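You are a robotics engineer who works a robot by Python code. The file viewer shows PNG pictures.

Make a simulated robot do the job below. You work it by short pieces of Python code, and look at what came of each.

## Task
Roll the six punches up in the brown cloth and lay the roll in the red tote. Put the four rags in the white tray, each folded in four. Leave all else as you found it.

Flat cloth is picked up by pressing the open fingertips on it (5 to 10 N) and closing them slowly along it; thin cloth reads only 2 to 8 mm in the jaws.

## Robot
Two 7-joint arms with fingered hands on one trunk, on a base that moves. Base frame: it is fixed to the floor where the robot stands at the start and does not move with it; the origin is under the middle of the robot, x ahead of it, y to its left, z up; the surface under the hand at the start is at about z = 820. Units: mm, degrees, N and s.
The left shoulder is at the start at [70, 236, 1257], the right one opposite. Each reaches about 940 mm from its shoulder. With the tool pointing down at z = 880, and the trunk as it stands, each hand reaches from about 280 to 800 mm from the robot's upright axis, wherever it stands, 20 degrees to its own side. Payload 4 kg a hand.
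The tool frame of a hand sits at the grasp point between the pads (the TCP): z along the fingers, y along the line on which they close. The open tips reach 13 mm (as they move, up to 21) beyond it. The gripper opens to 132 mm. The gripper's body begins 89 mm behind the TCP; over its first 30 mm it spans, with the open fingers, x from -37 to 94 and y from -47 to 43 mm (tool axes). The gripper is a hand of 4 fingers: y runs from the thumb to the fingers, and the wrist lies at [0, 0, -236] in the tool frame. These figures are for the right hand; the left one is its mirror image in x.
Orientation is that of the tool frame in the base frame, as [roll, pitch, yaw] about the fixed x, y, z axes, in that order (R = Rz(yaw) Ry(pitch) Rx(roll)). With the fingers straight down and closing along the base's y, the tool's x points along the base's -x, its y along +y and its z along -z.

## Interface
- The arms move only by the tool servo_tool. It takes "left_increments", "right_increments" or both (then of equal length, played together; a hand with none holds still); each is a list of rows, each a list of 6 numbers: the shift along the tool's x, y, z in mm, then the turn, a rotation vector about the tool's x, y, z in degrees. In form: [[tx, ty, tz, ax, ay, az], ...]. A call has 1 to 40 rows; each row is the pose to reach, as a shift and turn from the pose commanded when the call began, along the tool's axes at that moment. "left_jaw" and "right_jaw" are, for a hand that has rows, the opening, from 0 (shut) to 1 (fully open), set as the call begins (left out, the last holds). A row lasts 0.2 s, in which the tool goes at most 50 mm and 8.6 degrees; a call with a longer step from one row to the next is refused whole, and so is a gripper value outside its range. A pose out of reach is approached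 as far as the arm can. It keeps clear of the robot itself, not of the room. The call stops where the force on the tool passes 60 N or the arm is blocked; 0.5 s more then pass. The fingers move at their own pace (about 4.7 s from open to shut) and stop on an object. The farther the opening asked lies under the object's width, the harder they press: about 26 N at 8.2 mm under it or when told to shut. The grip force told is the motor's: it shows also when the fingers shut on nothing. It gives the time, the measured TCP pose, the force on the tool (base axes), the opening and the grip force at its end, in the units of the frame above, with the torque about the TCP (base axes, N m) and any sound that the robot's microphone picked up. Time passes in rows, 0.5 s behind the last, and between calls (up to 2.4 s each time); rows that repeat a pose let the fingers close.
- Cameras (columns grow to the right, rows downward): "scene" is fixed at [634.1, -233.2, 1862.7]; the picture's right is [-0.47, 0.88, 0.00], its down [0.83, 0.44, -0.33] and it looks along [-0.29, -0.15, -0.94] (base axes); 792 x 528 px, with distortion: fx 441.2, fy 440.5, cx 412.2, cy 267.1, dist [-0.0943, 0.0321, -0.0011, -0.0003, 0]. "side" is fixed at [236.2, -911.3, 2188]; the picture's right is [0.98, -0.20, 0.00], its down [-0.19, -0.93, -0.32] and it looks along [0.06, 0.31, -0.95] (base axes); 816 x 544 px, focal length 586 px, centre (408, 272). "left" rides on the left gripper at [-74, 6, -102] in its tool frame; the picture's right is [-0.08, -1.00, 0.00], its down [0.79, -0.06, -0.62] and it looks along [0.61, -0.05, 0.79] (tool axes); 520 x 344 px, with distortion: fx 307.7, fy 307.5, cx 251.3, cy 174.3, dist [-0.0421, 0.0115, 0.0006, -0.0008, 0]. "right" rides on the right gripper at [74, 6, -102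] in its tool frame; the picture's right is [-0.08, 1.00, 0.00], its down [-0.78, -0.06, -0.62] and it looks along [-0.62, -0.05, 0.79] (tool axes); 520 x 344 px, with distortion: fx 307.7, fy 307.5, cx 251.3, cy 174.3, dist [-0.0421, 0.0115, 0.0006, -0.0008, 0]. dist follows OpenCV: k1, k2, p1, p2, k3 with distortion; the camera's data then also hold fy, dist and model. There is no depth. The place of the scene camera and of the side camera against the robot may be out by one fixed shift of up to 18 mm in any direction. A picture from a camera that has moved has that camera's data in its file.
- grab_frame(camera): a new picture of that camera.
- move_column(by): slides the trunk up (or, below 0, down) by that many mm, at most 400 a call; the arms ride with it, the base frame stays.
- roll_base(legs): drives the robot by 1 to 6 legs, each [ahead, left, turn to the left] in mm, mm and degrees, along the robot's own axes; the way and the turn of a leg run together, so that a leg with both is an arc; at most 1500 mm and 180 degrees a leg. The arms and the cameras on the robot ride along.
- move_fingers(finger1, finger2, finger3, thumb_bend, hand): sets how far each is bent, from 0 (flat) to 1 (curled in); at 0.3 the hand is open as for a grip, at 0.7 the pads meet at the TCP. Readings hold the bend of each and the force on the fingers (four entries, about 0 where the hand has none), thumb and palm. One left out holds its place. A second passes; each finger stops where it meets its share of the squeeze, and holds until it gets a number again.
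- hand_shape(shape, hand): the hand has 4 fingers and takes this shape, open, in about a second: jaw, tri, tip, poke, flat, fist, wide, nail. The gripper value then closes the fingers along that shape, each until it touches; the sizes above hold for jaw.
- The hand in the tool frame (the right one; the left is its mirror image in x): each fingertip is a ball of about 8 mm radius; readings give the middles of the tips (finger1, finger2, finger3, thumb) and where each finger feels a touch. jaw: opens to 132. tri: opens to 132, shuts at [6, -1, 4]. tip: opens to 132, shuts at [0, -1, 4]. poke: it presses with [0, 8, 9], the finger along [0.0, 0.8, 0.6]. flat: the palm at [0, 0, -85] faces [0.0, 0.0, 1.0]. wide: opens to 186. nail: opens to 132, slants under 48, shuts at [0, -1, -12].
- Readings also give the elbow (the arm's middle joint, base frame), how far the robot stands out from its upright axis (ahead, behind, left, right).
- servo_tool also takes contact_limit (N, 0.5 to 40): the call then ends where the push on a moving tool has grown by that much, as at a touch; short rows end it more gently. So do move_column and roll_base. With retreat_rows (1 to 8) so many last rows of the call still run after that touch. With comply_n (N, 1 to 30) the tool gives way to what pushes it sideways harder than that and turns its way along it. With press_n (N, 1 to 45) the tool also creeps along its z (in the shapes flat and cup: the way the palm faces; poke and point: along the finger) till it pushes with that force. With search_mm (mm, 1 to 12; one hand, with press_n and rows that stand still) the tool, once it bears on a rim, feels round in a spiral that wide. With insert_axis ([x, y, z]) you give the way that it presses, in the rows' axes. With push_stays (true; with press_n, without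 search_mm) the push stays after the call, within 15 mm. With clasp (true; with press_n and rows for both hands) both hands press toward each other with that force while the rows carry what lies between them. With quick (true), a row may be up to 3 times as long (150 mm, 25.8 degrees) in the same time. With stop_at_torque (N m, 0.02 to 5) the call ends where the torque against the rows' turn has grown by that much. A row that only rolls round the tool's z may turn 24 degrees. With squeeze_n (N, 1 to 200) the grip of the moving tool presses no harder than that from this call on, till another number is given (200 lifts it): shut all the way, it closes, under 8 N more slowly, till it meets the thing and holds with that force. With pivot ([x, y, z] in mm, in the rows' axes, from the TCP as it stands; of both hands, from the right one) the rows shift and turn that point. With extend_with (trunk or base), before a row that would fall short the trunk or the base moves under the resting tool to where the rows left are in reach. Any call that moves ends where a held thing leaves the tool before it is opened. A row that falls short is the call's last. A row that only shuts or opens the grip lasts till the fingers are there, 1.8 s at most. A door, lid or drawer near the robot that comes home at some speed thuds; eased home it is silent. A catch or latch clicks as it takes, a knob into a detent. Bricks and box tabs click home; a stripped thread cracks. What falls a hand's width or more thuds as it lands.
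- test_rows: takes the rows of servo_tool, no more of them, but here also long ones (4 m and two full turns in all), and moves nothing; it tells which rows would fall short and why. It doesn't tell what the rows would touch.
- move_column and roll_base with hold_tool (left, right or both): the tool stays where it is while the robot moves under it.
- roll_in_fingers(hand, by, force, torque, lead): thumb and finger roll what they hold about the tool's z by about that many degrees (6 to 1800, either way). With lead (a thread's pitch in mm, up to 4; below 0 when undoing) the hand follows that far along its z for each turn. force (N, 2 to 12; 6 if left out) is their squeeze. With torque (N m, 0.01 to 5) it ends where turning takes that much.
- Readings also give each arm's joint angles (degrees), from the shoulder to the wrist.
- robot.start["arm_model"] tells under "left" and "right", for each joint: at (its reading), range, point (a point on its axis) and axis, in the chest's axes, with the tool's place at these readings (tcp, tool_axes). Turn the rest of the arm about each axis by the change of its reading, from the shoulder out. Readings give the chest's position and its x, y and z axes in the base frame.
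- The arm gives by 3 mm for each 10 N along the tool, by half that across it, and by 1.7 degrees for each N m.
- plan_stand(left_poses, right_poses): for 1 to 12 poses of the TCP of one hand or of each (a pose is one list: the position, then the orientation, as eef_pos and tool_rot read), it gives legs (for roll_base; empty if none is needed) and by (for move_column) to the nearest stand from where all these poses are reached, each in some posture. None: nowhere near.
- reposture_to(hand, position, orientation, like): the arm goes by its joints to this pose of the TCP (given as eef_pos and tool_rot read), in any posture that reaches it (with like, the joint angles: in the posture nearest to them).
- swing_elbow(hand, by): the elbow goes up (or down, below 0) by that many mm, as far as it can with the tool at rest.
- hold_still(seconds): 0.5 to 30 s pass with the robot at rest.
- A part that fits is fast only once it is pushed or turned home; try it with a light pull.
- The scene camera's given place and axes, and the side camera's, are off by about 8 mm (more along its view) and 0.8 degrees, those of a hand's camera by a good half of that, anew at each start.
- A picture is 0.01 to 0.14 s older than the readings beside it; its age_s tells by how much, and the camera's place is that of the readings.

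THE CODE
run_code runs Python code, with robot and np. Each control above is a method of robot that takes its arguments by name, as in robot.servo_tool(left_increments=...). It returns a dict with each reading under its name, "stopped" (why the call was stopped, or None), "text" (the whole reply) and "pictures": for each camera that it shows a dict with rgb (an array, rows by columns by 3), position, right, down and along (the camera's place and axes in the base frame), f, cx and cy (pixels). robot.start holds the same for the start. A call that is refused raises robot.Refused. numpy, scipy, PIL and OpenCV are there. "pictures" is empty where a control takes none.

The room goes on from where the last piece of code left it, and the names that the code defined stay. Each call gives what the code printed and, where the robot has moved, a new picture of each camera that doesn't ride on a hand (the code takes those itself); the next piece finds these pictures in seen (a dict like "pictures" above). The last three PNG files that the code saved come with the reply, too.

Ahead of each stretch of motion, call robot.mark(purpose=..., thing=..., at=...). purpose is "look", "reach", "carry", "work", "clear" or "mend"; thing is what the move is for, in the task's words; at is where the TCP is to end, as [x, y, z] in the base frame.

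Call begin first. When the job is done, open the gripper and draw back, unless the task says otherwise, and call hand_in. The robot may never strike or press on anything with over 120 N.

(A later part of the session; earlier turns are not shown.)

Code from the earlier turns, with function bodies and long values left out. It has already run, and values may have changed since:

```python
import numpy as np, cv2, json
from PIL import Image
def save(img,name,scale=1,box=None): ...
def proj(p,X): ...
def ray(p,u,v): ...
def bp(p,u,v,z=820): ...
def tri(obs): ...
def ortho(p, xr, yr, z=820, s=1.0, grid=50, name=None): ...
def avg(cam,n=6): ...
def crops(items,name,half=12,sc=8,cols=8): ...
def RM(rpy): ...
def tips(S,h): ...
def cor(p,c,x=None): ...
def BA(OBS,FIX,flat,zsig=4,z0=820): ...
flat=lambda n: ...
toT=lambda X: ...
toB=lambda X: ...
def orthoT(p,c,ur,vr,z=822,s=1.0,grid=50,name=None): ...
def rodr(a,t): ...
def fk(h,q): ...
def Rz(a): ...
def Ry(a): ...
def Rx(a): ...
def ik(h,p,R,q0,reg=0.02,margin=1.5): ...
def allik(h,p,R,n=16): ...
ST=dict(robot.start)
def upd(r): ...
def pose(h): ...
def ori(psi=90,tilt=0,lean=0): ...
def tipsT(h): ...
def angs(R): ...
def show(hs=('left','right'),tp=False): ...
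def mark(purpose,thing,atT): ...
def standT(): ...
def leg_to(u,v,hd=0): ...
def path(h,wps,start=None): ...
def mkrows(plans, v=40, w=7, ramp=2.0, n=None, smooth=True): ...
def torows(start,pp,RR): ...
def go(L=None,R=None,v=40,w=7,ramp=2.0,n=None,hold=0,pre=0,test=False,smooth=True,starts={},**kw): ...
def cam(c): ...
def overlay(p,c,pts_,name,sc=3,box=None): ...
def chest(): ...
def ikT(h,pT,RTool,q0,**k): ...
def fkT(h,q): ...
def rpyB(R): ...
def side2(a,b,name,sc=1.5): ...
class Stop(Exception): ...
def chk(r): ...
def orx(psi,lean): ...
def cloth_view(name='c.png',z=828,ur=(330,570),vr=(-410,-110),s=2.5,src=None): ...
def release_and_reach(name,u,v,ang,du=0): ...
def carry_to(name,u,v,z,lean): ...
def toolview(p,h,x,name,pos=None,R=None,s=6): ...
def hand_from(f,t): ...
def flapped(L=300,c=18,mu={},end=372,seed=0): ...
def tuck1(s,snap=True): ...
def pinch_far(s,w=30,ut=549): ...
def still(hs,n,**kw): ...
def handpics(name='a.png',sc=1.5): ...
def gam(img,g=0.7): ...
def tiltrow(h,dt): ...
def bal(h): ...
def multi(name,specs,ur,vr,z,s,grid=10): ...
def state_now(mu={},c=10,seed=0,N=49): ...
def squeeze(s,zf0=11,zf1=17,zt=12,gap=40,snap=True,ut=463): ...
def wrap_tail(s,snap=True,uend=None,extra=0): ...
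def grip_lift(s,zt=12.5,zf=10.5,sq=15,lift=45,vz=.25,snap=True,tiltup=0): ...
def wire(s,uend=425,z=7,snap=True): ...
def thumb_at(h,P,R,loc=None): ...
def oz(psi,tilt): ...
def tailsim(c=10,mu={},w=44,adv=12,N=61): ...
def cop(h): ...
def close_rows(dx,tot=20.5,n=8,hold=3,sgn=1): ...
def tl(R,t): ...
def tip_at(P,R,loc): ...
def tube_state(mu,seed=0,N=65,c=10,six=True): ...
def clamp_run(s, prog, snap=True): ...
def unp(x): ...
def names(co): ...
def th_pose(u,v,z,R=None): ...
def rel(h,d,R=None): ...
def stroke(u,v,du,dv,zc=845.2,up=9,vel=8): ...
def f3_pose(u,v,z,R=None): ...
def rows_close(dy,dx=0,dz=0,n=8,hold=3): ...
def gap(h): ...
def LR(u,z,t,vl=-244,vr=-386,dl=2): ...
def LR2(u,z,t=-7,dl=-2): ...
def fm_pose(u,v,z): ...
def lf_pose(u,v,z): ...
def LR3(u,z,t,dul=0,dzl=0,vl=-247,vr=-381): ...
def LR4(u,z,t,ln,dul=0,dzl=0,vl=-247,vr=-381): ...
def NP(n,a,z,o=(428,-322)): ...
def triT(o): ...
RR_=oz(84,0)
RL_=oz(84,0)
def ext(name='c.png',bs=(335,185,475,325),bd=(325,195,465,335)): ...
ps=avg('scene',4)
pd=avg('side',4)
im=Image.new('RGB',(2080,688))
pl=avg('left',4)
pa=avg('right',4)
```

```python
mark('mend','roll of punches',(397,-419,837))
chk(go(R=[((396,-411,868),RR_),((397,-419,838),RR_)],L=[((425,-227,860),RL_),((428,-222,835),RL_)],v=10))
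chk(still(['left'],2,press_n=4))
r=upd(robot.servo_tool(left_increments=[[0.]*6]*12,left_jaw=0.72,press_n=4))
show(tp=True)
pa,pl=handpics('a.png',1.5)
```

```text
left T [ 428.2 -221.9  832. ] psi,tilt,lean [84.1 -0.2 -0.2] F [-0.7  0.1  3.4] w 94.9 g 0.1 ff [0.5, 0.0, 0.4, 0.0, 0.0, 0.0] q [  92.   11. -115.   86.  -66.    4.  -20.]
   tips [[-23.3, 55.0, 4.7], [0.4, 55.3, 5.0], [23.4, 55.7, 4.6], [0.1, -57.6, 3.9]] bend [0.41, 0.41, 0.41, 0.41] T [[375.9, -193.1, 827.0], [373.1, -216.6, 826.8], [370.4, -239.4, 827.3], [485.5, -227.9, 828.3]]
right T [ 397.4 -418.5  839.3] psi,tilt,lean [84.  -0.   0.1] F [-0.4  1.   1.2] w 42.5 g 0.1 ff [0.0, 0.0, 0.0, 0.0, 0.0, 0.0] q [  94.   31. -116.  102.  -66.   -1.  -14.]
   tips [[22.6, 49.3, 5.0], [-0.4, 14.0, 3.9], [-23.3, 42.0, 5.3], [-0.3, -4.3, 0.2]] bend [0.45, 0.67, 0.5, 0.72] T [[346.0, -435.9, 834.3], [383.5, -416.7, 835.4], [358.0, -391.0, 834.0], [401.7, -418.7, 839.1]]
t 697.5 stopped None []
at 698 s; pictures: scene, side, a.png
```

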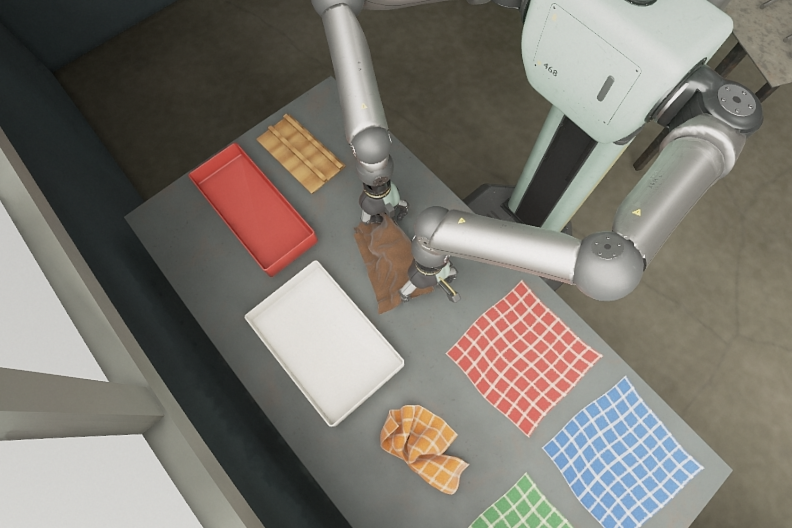

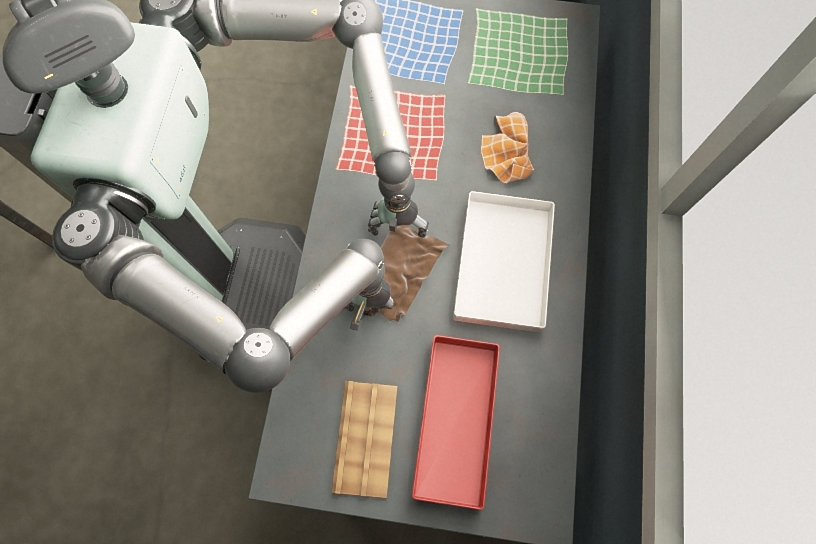

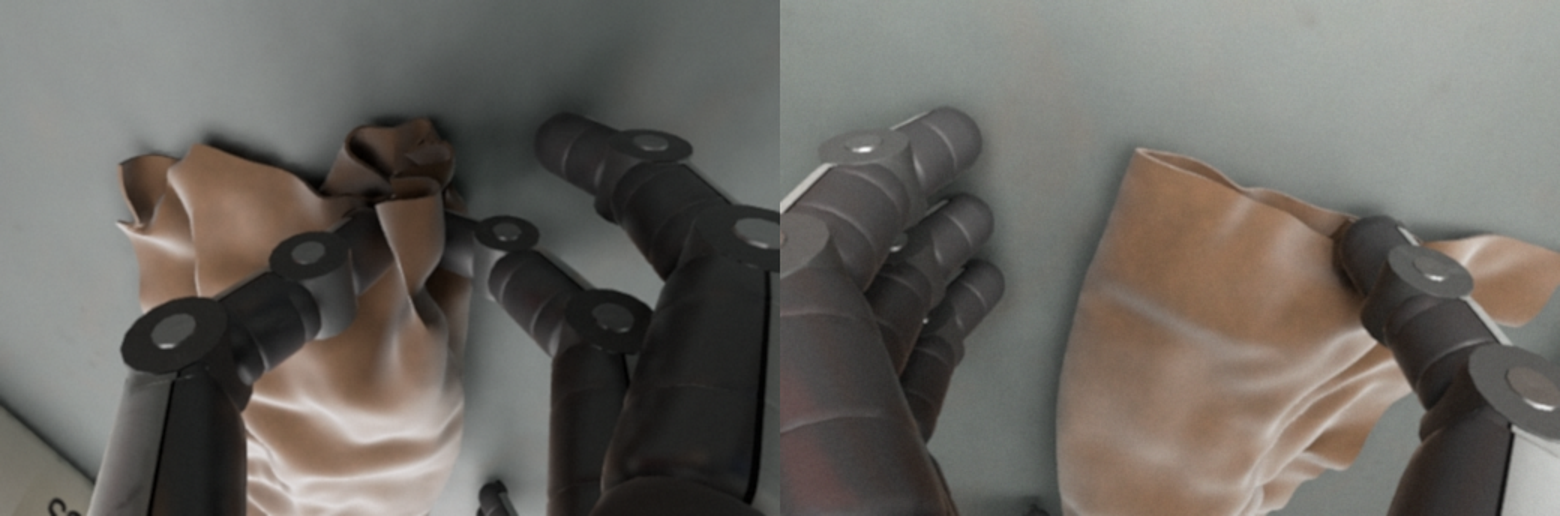

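```python
mark('mend','roll of punches',(425,-235,885))
upd(robot.hand_shape(shape='tip',hand='right'))
chk(go(L=[((428,-222,850),RL_),((425,-232,885),RL_)],v=15))
show(tp=True)
pa,pl=handpics('a.png',1.5)
ps=avg('scene',3); pd=avg('side',3)
multi('m.png',[(ps,'scene'),(pd,'side')],(340,560),(-470,-170),832,3.0,20)
multi('h.png',[(pa,'right'),(pl,'left')],(340,540),(-470,-170),826,3.0,20)
```

```text
left T [ 424.7 -232.   884.3] psi,tilt,lean [84.1 -0.3  0.3] F [-0.2 -0.4  0.3] w 95.2 g 0.1 ff [0.0, 0.0, 0.0, 0.0, 0.0, 0.0] q [  97.   11. -111.   89.  -70.    7.  -18.]
   tips [[-22.4, 56.3, 4.6], [0.0, 55.9, 4.7], [23.4, 55.7, 4.6], [0.5, -56.5, 4.7]] bend [0.41, 0.41, 0.41, 0.41] T [[371.0, -203.9, 879.5], [369.1, -226.2, 879.3], [366.9, -249.5, 879.3], [480.9, -238.2, 879.9]]
right T [ 397.  -418.5  838.7] psi,tilt,lean [84.  -0.   0.1] F [-0.1  0.8  1. ] w 131.2 g 0.1 ff [0.0, 0.1, 0.0, 0.1, 0.0, 0.0] q [  94.   31. -116.  102.  -66.   -1.  -14.]
   tips [[23.3, 102.5, -11.9], [0.6, 74.1, 5.8], [-22.8, 102.7, -12.1], [0.4, -75.9, 3.2]] bend [0.01, 0.3, 0.01, 0.3] T [[292.6, -430.9, 850.6], [323.3, -411.3, 832.9], [297.3, -385.1, 850.8], [472.5, -426.8, 835.5]]
t 700.3 stopped None []
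at 700 s; pictures: scene, side, a.png, m.png, h.png
```

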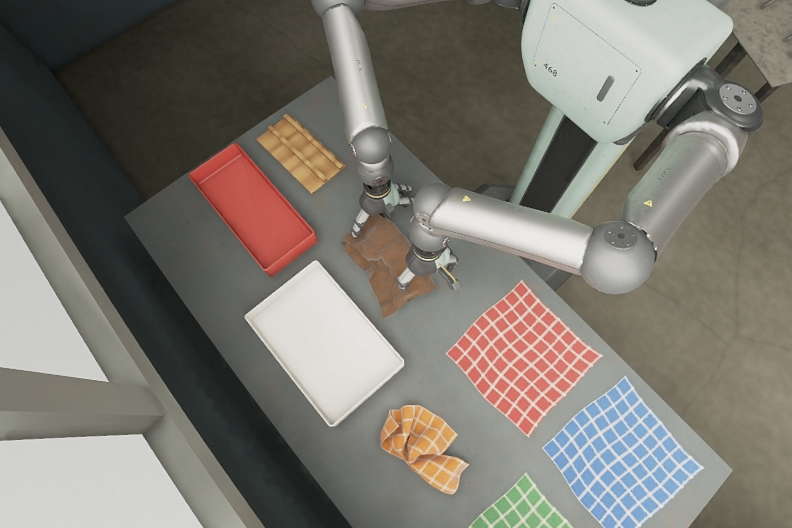

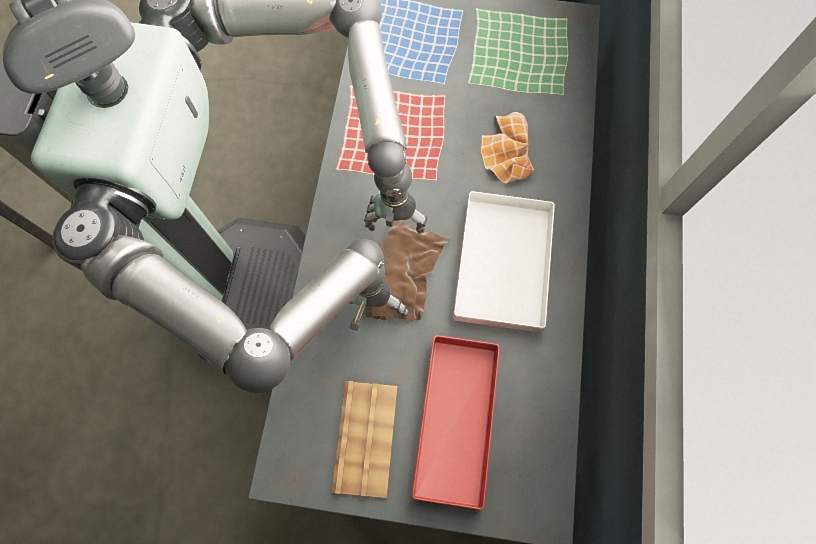

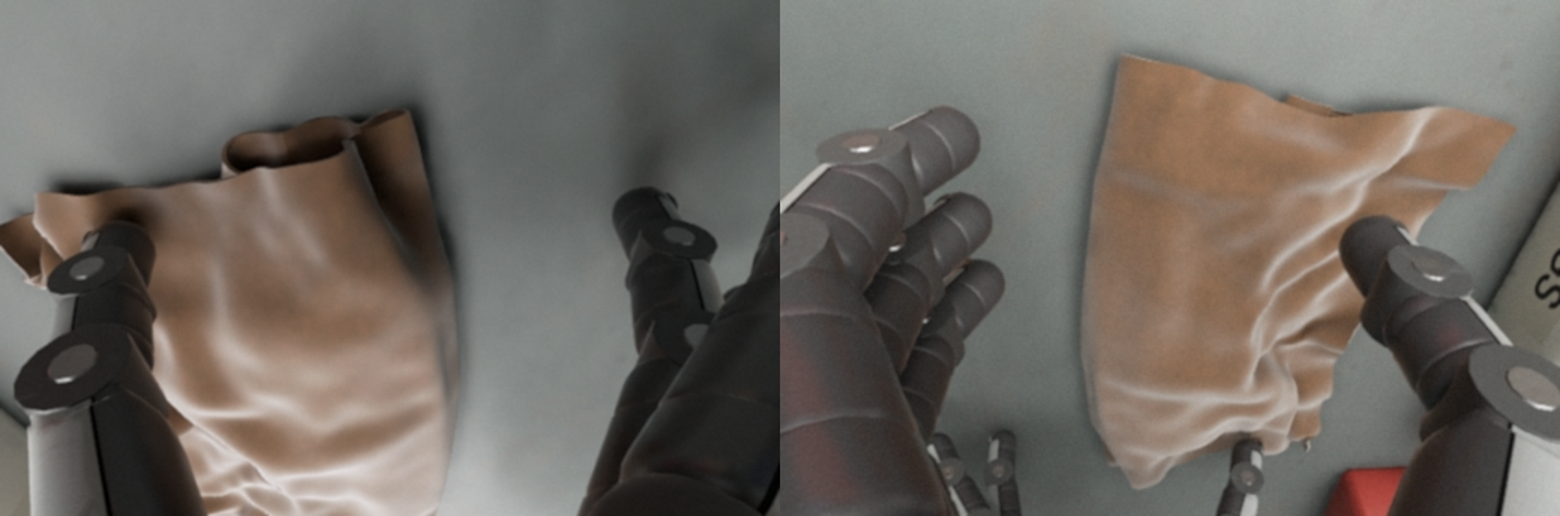

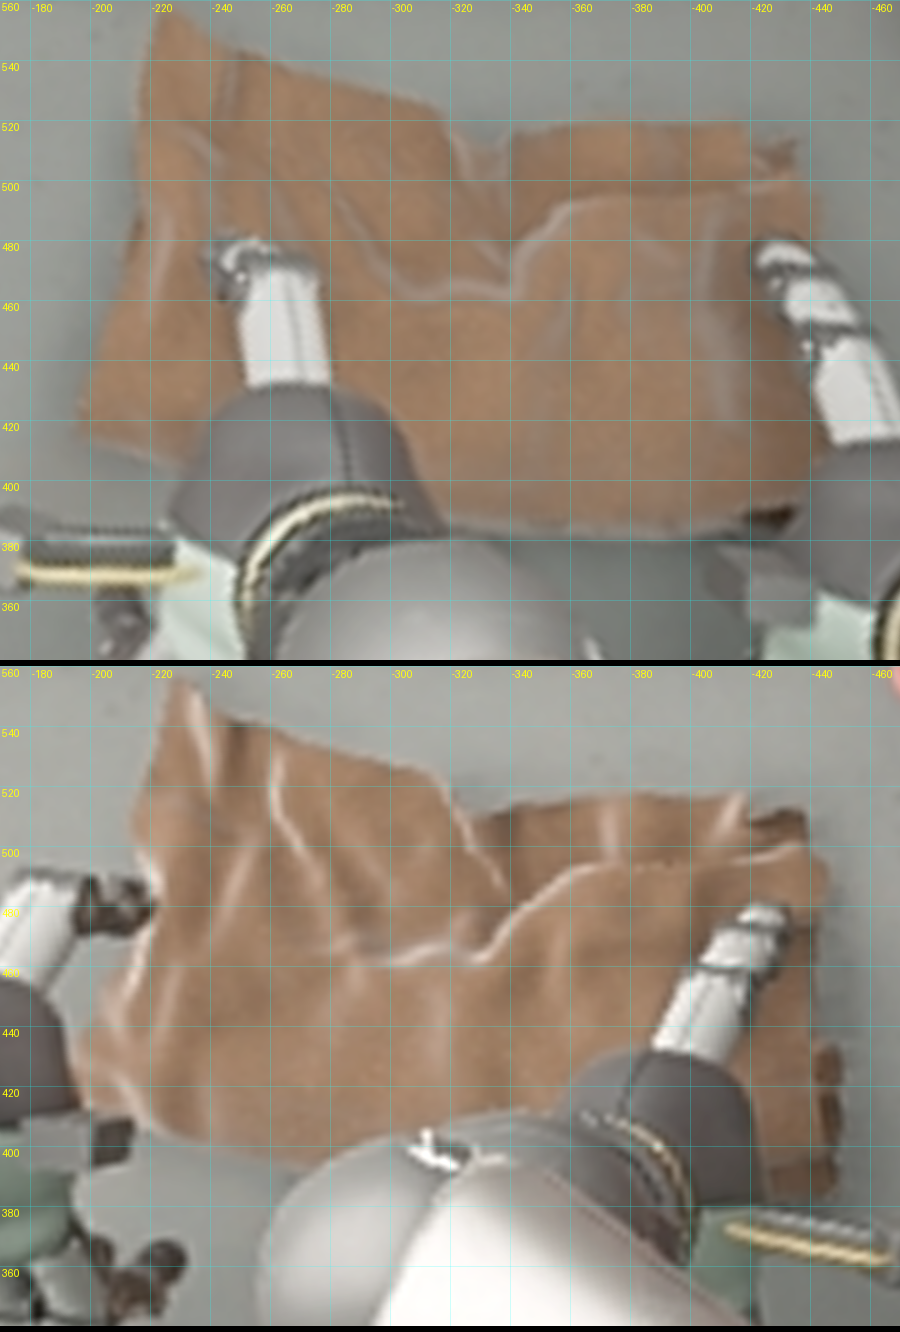

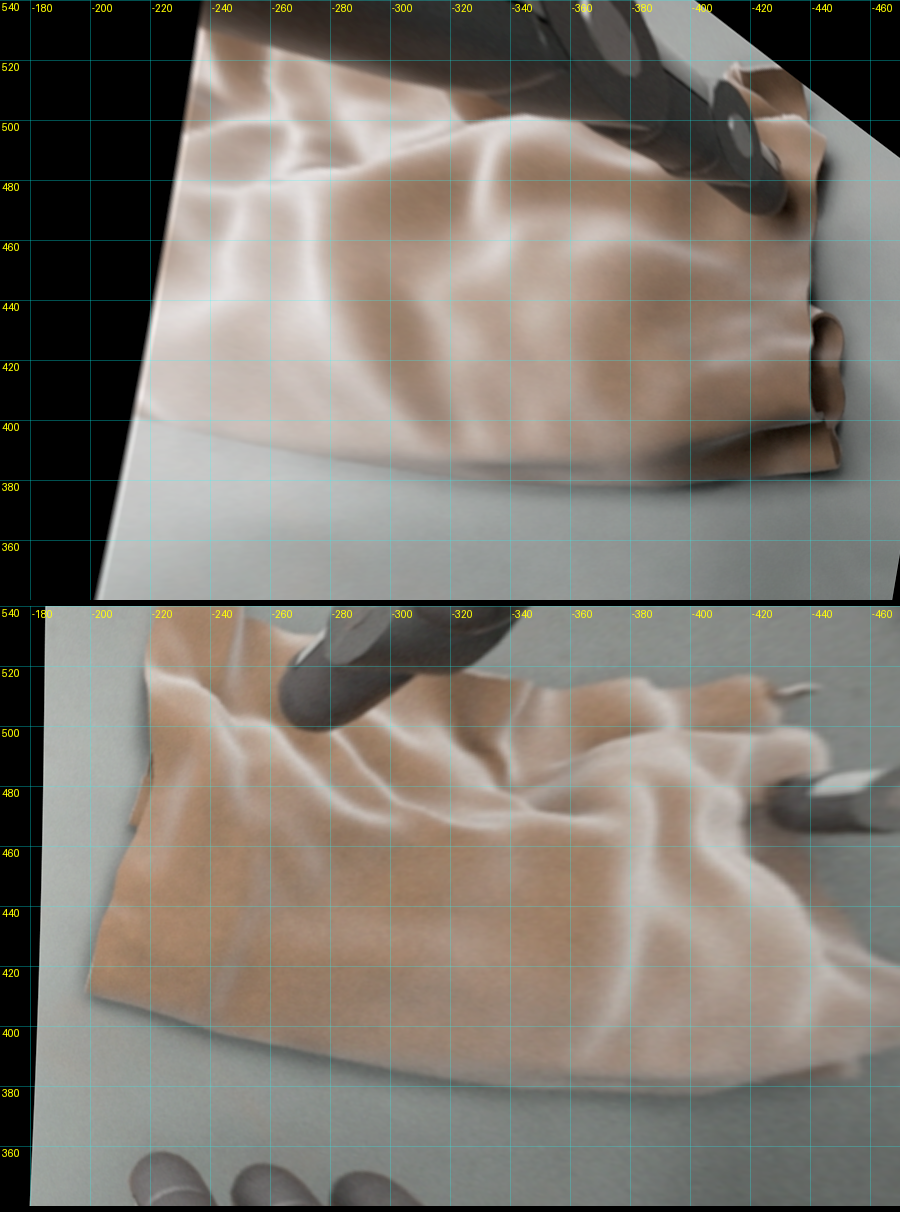

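```python
RR_=oz(87,0)
mark('reach','roll of punches',(410,-422,835))
chk(go(R=[((402,-420,854),RR_),((409,-422,856),RR_),((410,-422,836),RR_)],v=4.5,right_jaw=0.52))
chk(still(['right'],3,press_n=6))
show(['right'],tp=True)
pa0=cam('right')
mark('work','roll of punches',(410,-422,833))
r=upd(robot.servo_tool(right_increments=[[0.]*6]*16,right_jaw=0,press_n=6,squeeze_n=14))
show(['right'],tp=True); print(gap('right'))
pa=cam('right'); side2(gam(pa0['rgb'],.7),gam(pa['rgb'],.7),'a.png',1.8)
```

```text
right T [ 410.1 -422.7  834.1] psi,tilt,lean [86.7  0.  -0. ] F [-0.2  0.2  5.2] w 68.7 g 0.0 ff [0.0, 4.3, 0.0, 0.1, 0.0, 0.0] q [  94.   30. -117.   99.  -65.   -0.  -19.]
   tips [[22.6, 99.9, -10.2], [-0.7, 42.5, 4.8], [-23.4, 100.3, -10.4], [0.5, -44.4, 3.9]] bend [0.02, 0.49, 0.02, 0.49] T [[309.1, -439.5, 844.3], [367.7, -419.5, 829.3], [311.3, -393.5, 844.5], [454.4, -425.7, 830.2]]
t 704.0 stopped None []
right T [ 410.8 -421.8  835. ] psi,tilt,lean [86.7 -0.2  0.1] F [-0.1  1.1  5.5] w 0.0 g 13.8 ff [0.0, 0.1, 0.0, 0.1, 0.0, 0.0] q [  95.   30. -117.   99.  -65.   -0.  -19.]
   tips [[22.3, 88.7, -0.8], [-0.4, 11.0, 6.2], [-23.5, 77.9, 3.9], [0.2, -7.5, 4.2]] bend [0.15, 0.68, 0.27, 0.7] T [[320.9, -439.0, 835.5], [399.8, -420.8, 828.8], [334.4, -393.8, 830.9], [418.3, -422.4, 830.8]]
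t 711.6 stopped None []
18.6
at 712 s; pictures: scene, side, a.png
```

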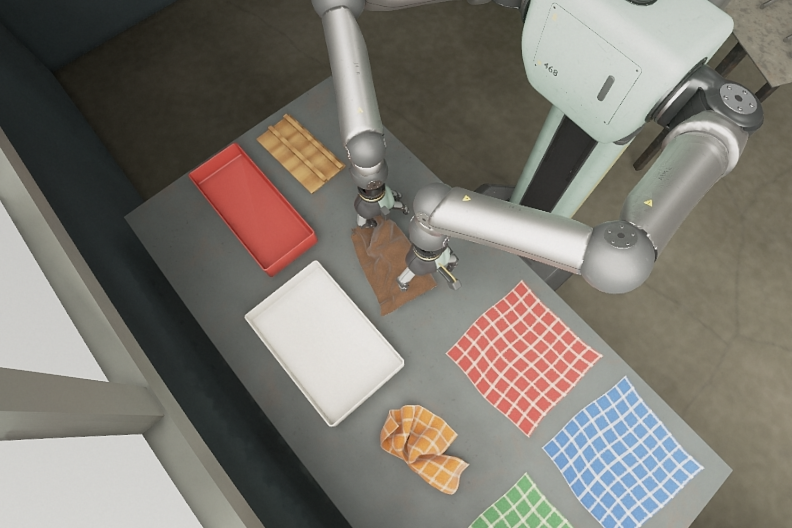

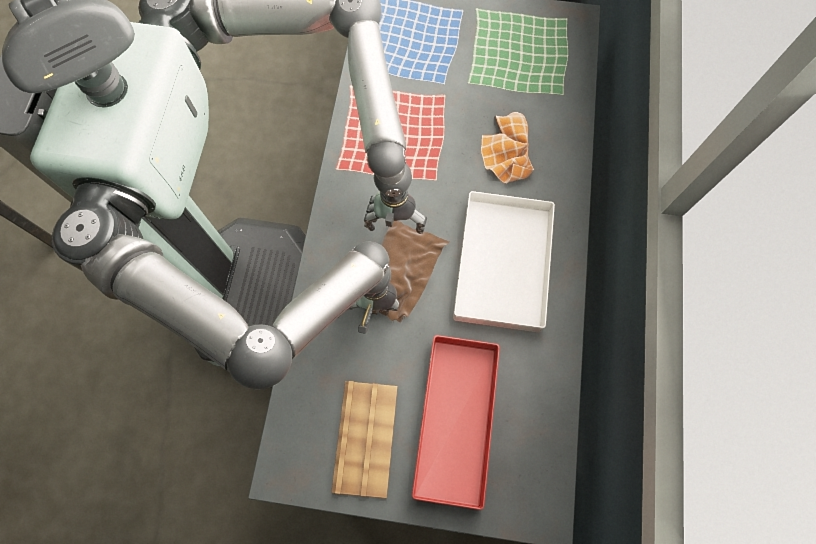

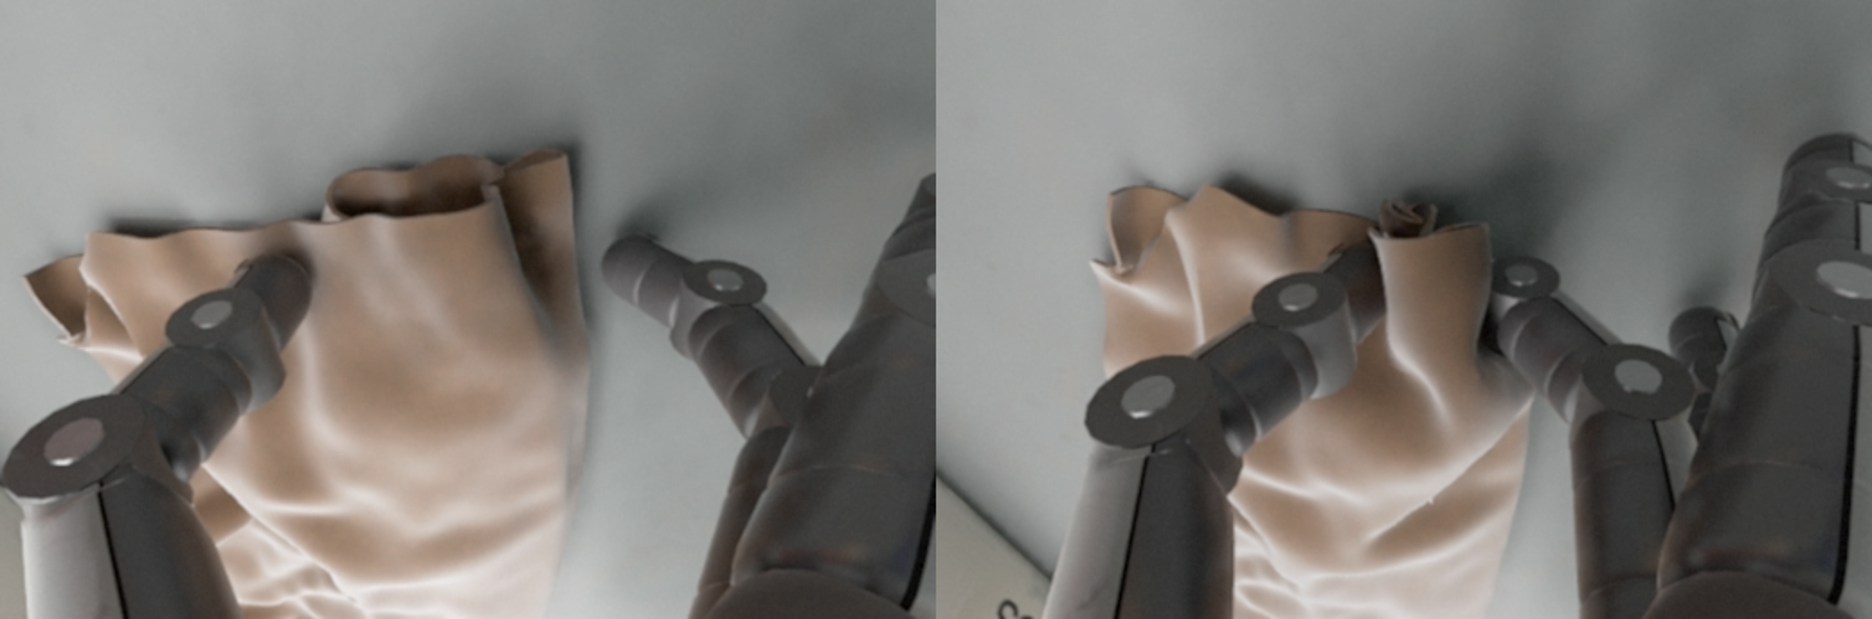

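```python
mark('carry','roll of punches',(411,-412,866))
chk(still(['right'],3,right_jaw=0,squeeze_n=19))
print(gap('right'),ST['right_grip_force'],ST['right_fingertips'])
for dz,dv in ((15,3),(15,5)):
    chk(go(R=[rel('right',(0,dv,dz),RR_)],v=5,hold=1))
    print(pose('right')[0].round(1),toT(ST['right_force']).round(1),gap('right'),ST['right_grip_force'],ST['right_fingertips'][1],ST['right_fingertips'][3])
pa,pl=handpics('a.png',1.5)
```

```text
18.6 19.3 [[22.3, 88.7, -0.8], [-0.4, 11.0, 6.2], [-23.5, 77.9, 3.9], [0.2, -7.5, 4.2]]
[ 409.4 -419.3  847.4] [-0.3  1.4 -0.2] 18.6 18.9 [-0.4, 11.0, 6.2] [0.2, -7.5, 4.2]
[ 410.3 -414.1  862.1] [ 0.   1.7 -1.9] 18.6 19.1 [-0.4, 11.0, 6.2] [0.2, -7.5, 4.2]
at 718 s; pictures: scene, side, a.png
```

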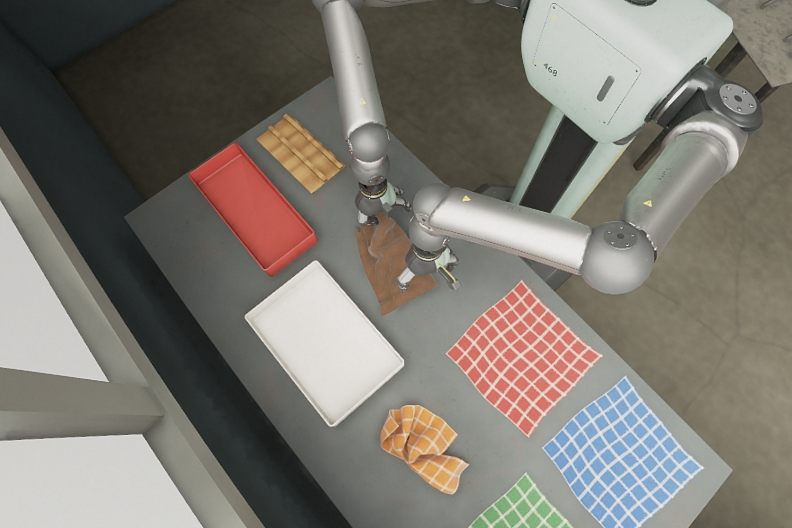

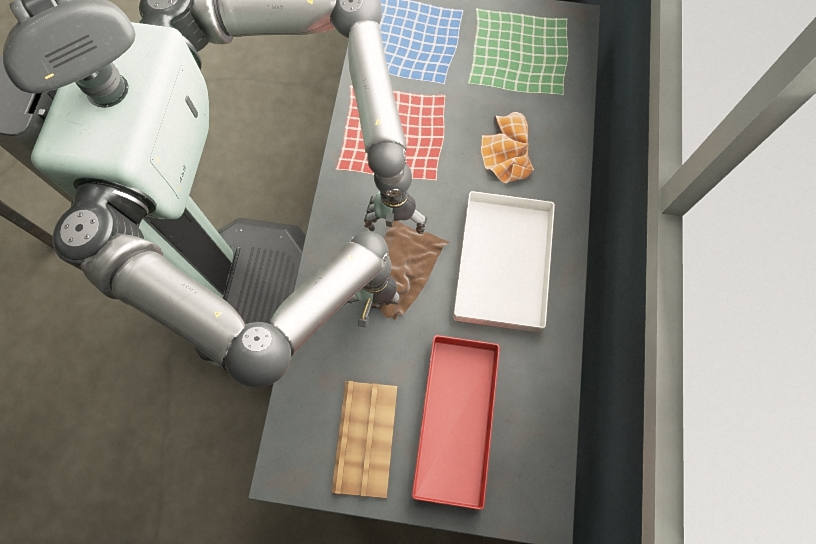

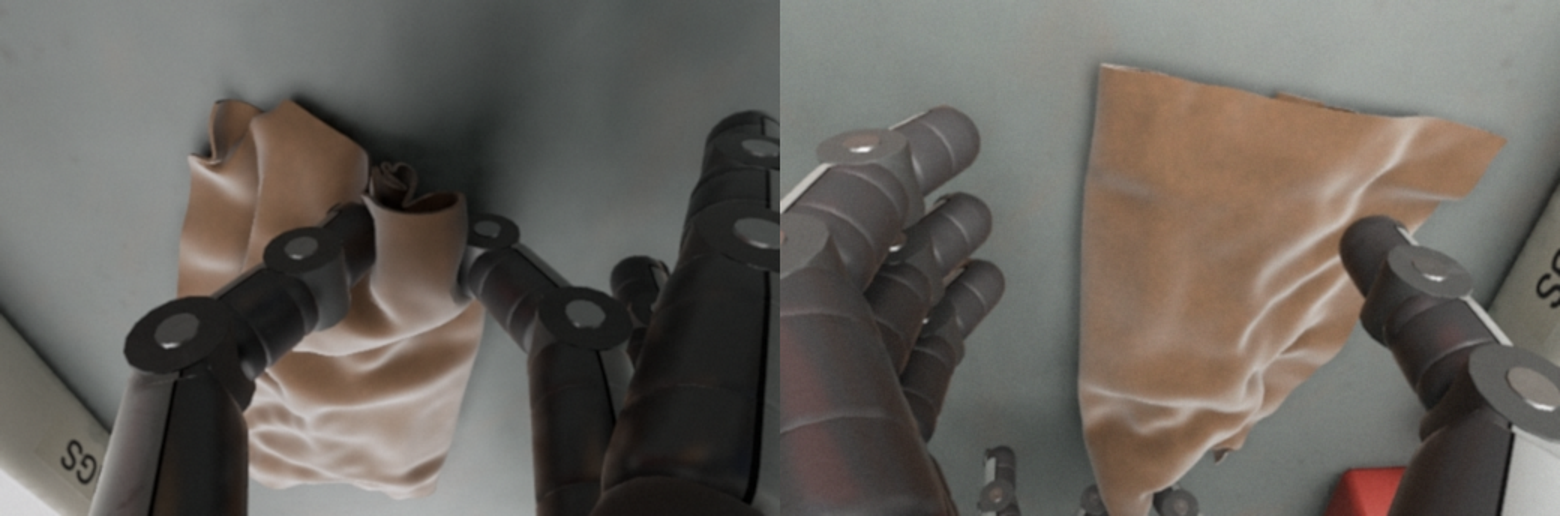

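```python
mark('carry','roll of punches',(411,-406,892))
for dz,dv in ((15,4),(15,3)):
    chk(go(R=[rel('right',(0,dv,dz),RR_)],v=5,hold=2))
    print(pose('right')[0].round(1),toT(ST['right_mean force']).round(1),gap('right'),ST['right_grip_force'],ST['right_fingertips'][1],ST['right_fingertips'][3])
    if toT(ST['right_mean force'])[2]>-1.7: break
pa,pl=handpics('a.png',1.5); ext()
```

```text
[ 410.2 -410.2  877.7] [ 0.1  1.4 -1.4] 18.6 19.4 [-0.4, 11.0, 6.2] [0.2, -7.5, 4.2]
at 720 s; pictures: scene, side, a.png, c.png
```

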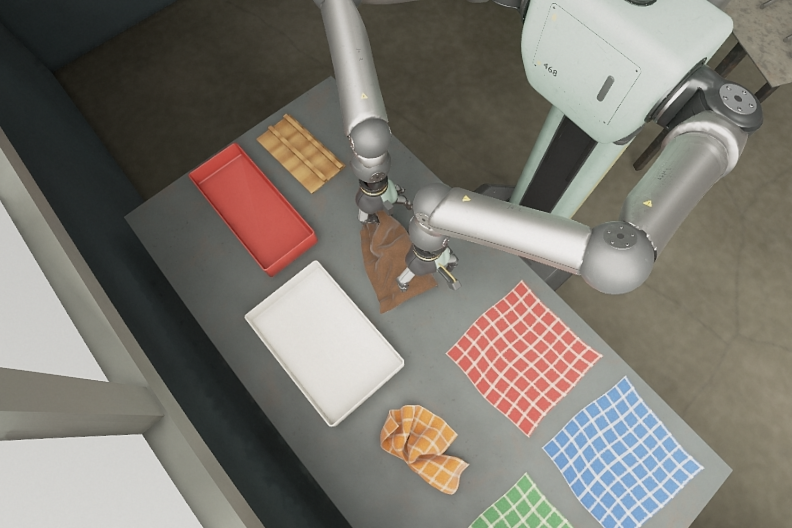

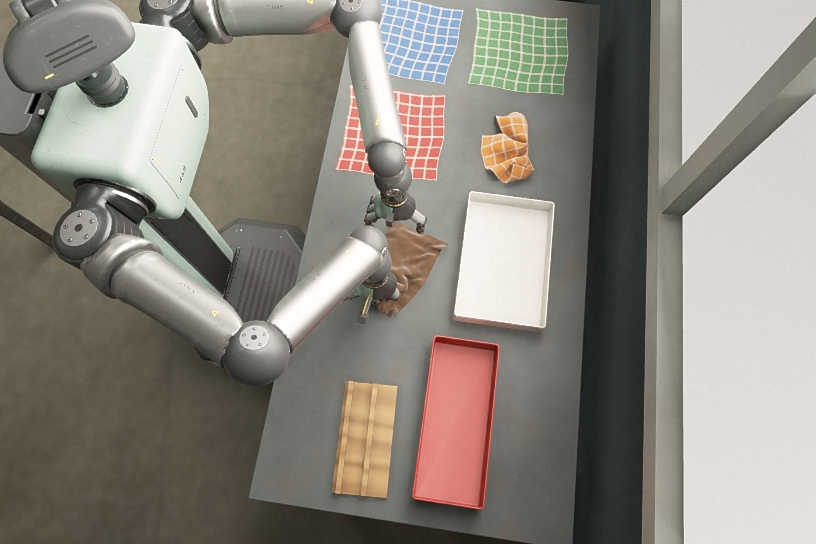

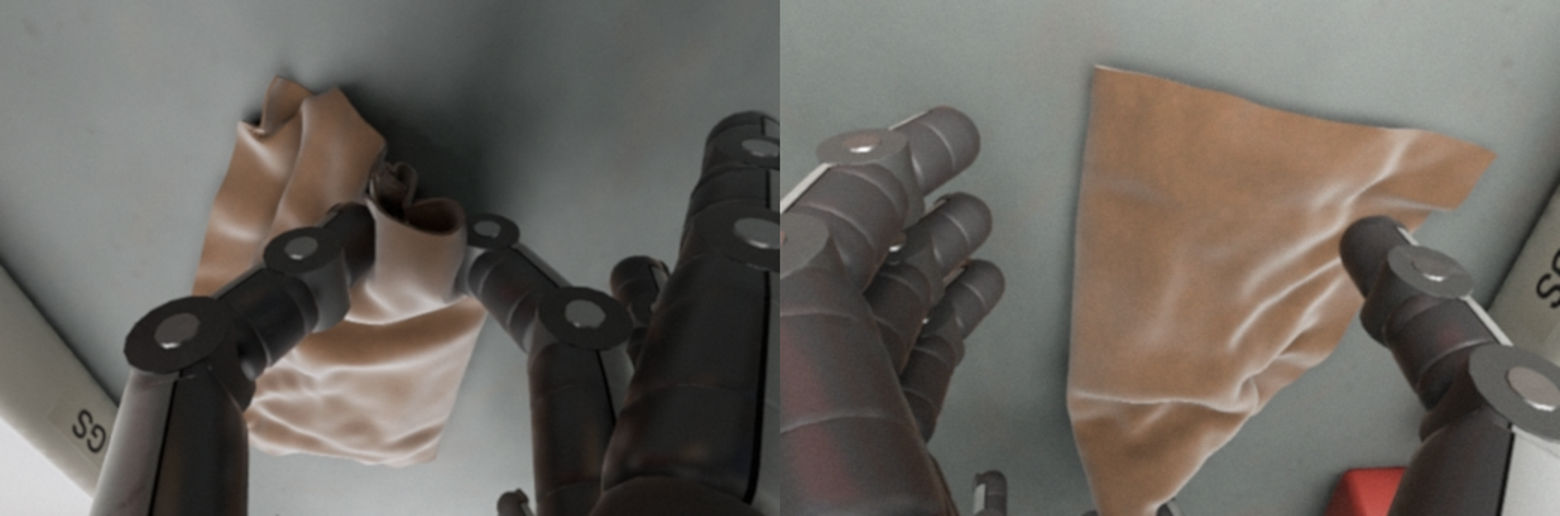

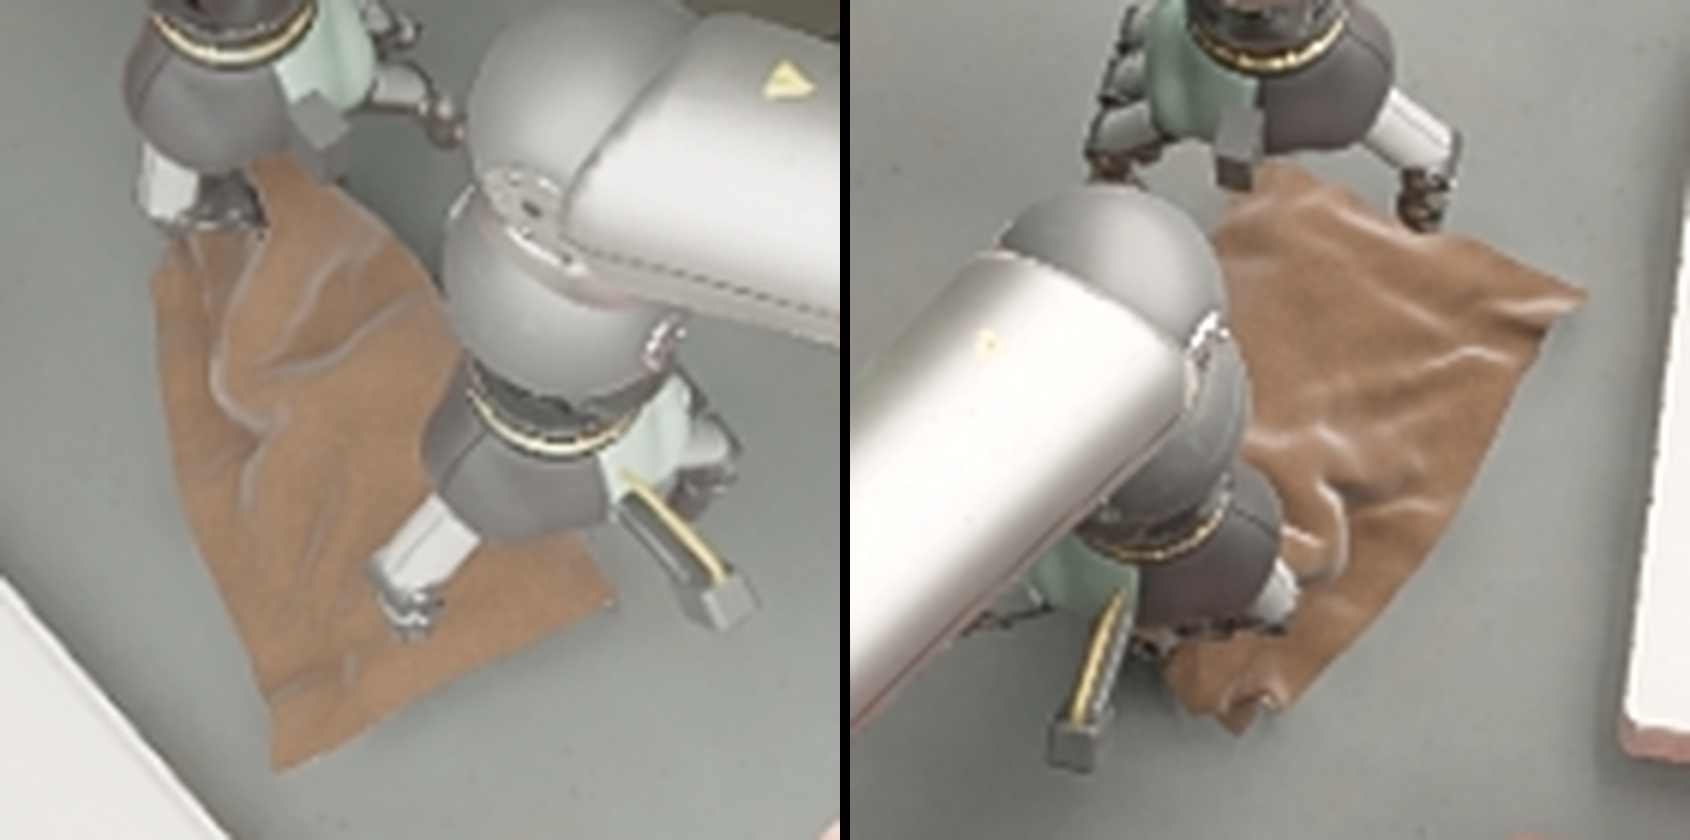

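```python
ps2=avg('scene',4); pd2=avg('side',4); pl2=avg('left',4); pa2=avg('right',4)
ims=[orthoT(p,c,(340,570),(-470,-170),z=826,s=2.6,grid=20) for p,c in ((ps,'scene'),(ps2,'scene'),(pd,'side'),(pd2,'side'))]
W,H=ims[0].size; im=Image.new('RGB',(2*W+8,2*H+8))
for i,x in enumerate(ims): im.paste(x,((i%2)*(W+8),(i//2)*(H+8)))
Image.fromarray(gam(np.array(im),.75)).save('m.png')
multi('h.png',[(pa2,'right'),(pl2,'left')],(340,540),(-470,-170),826,3.0,20)
save(gam(pa2['rgb'],0.6),'r.png',4,(120,30,370,320))
```

```text
at 720 s; pictures: m.png, h.png, r.png
```

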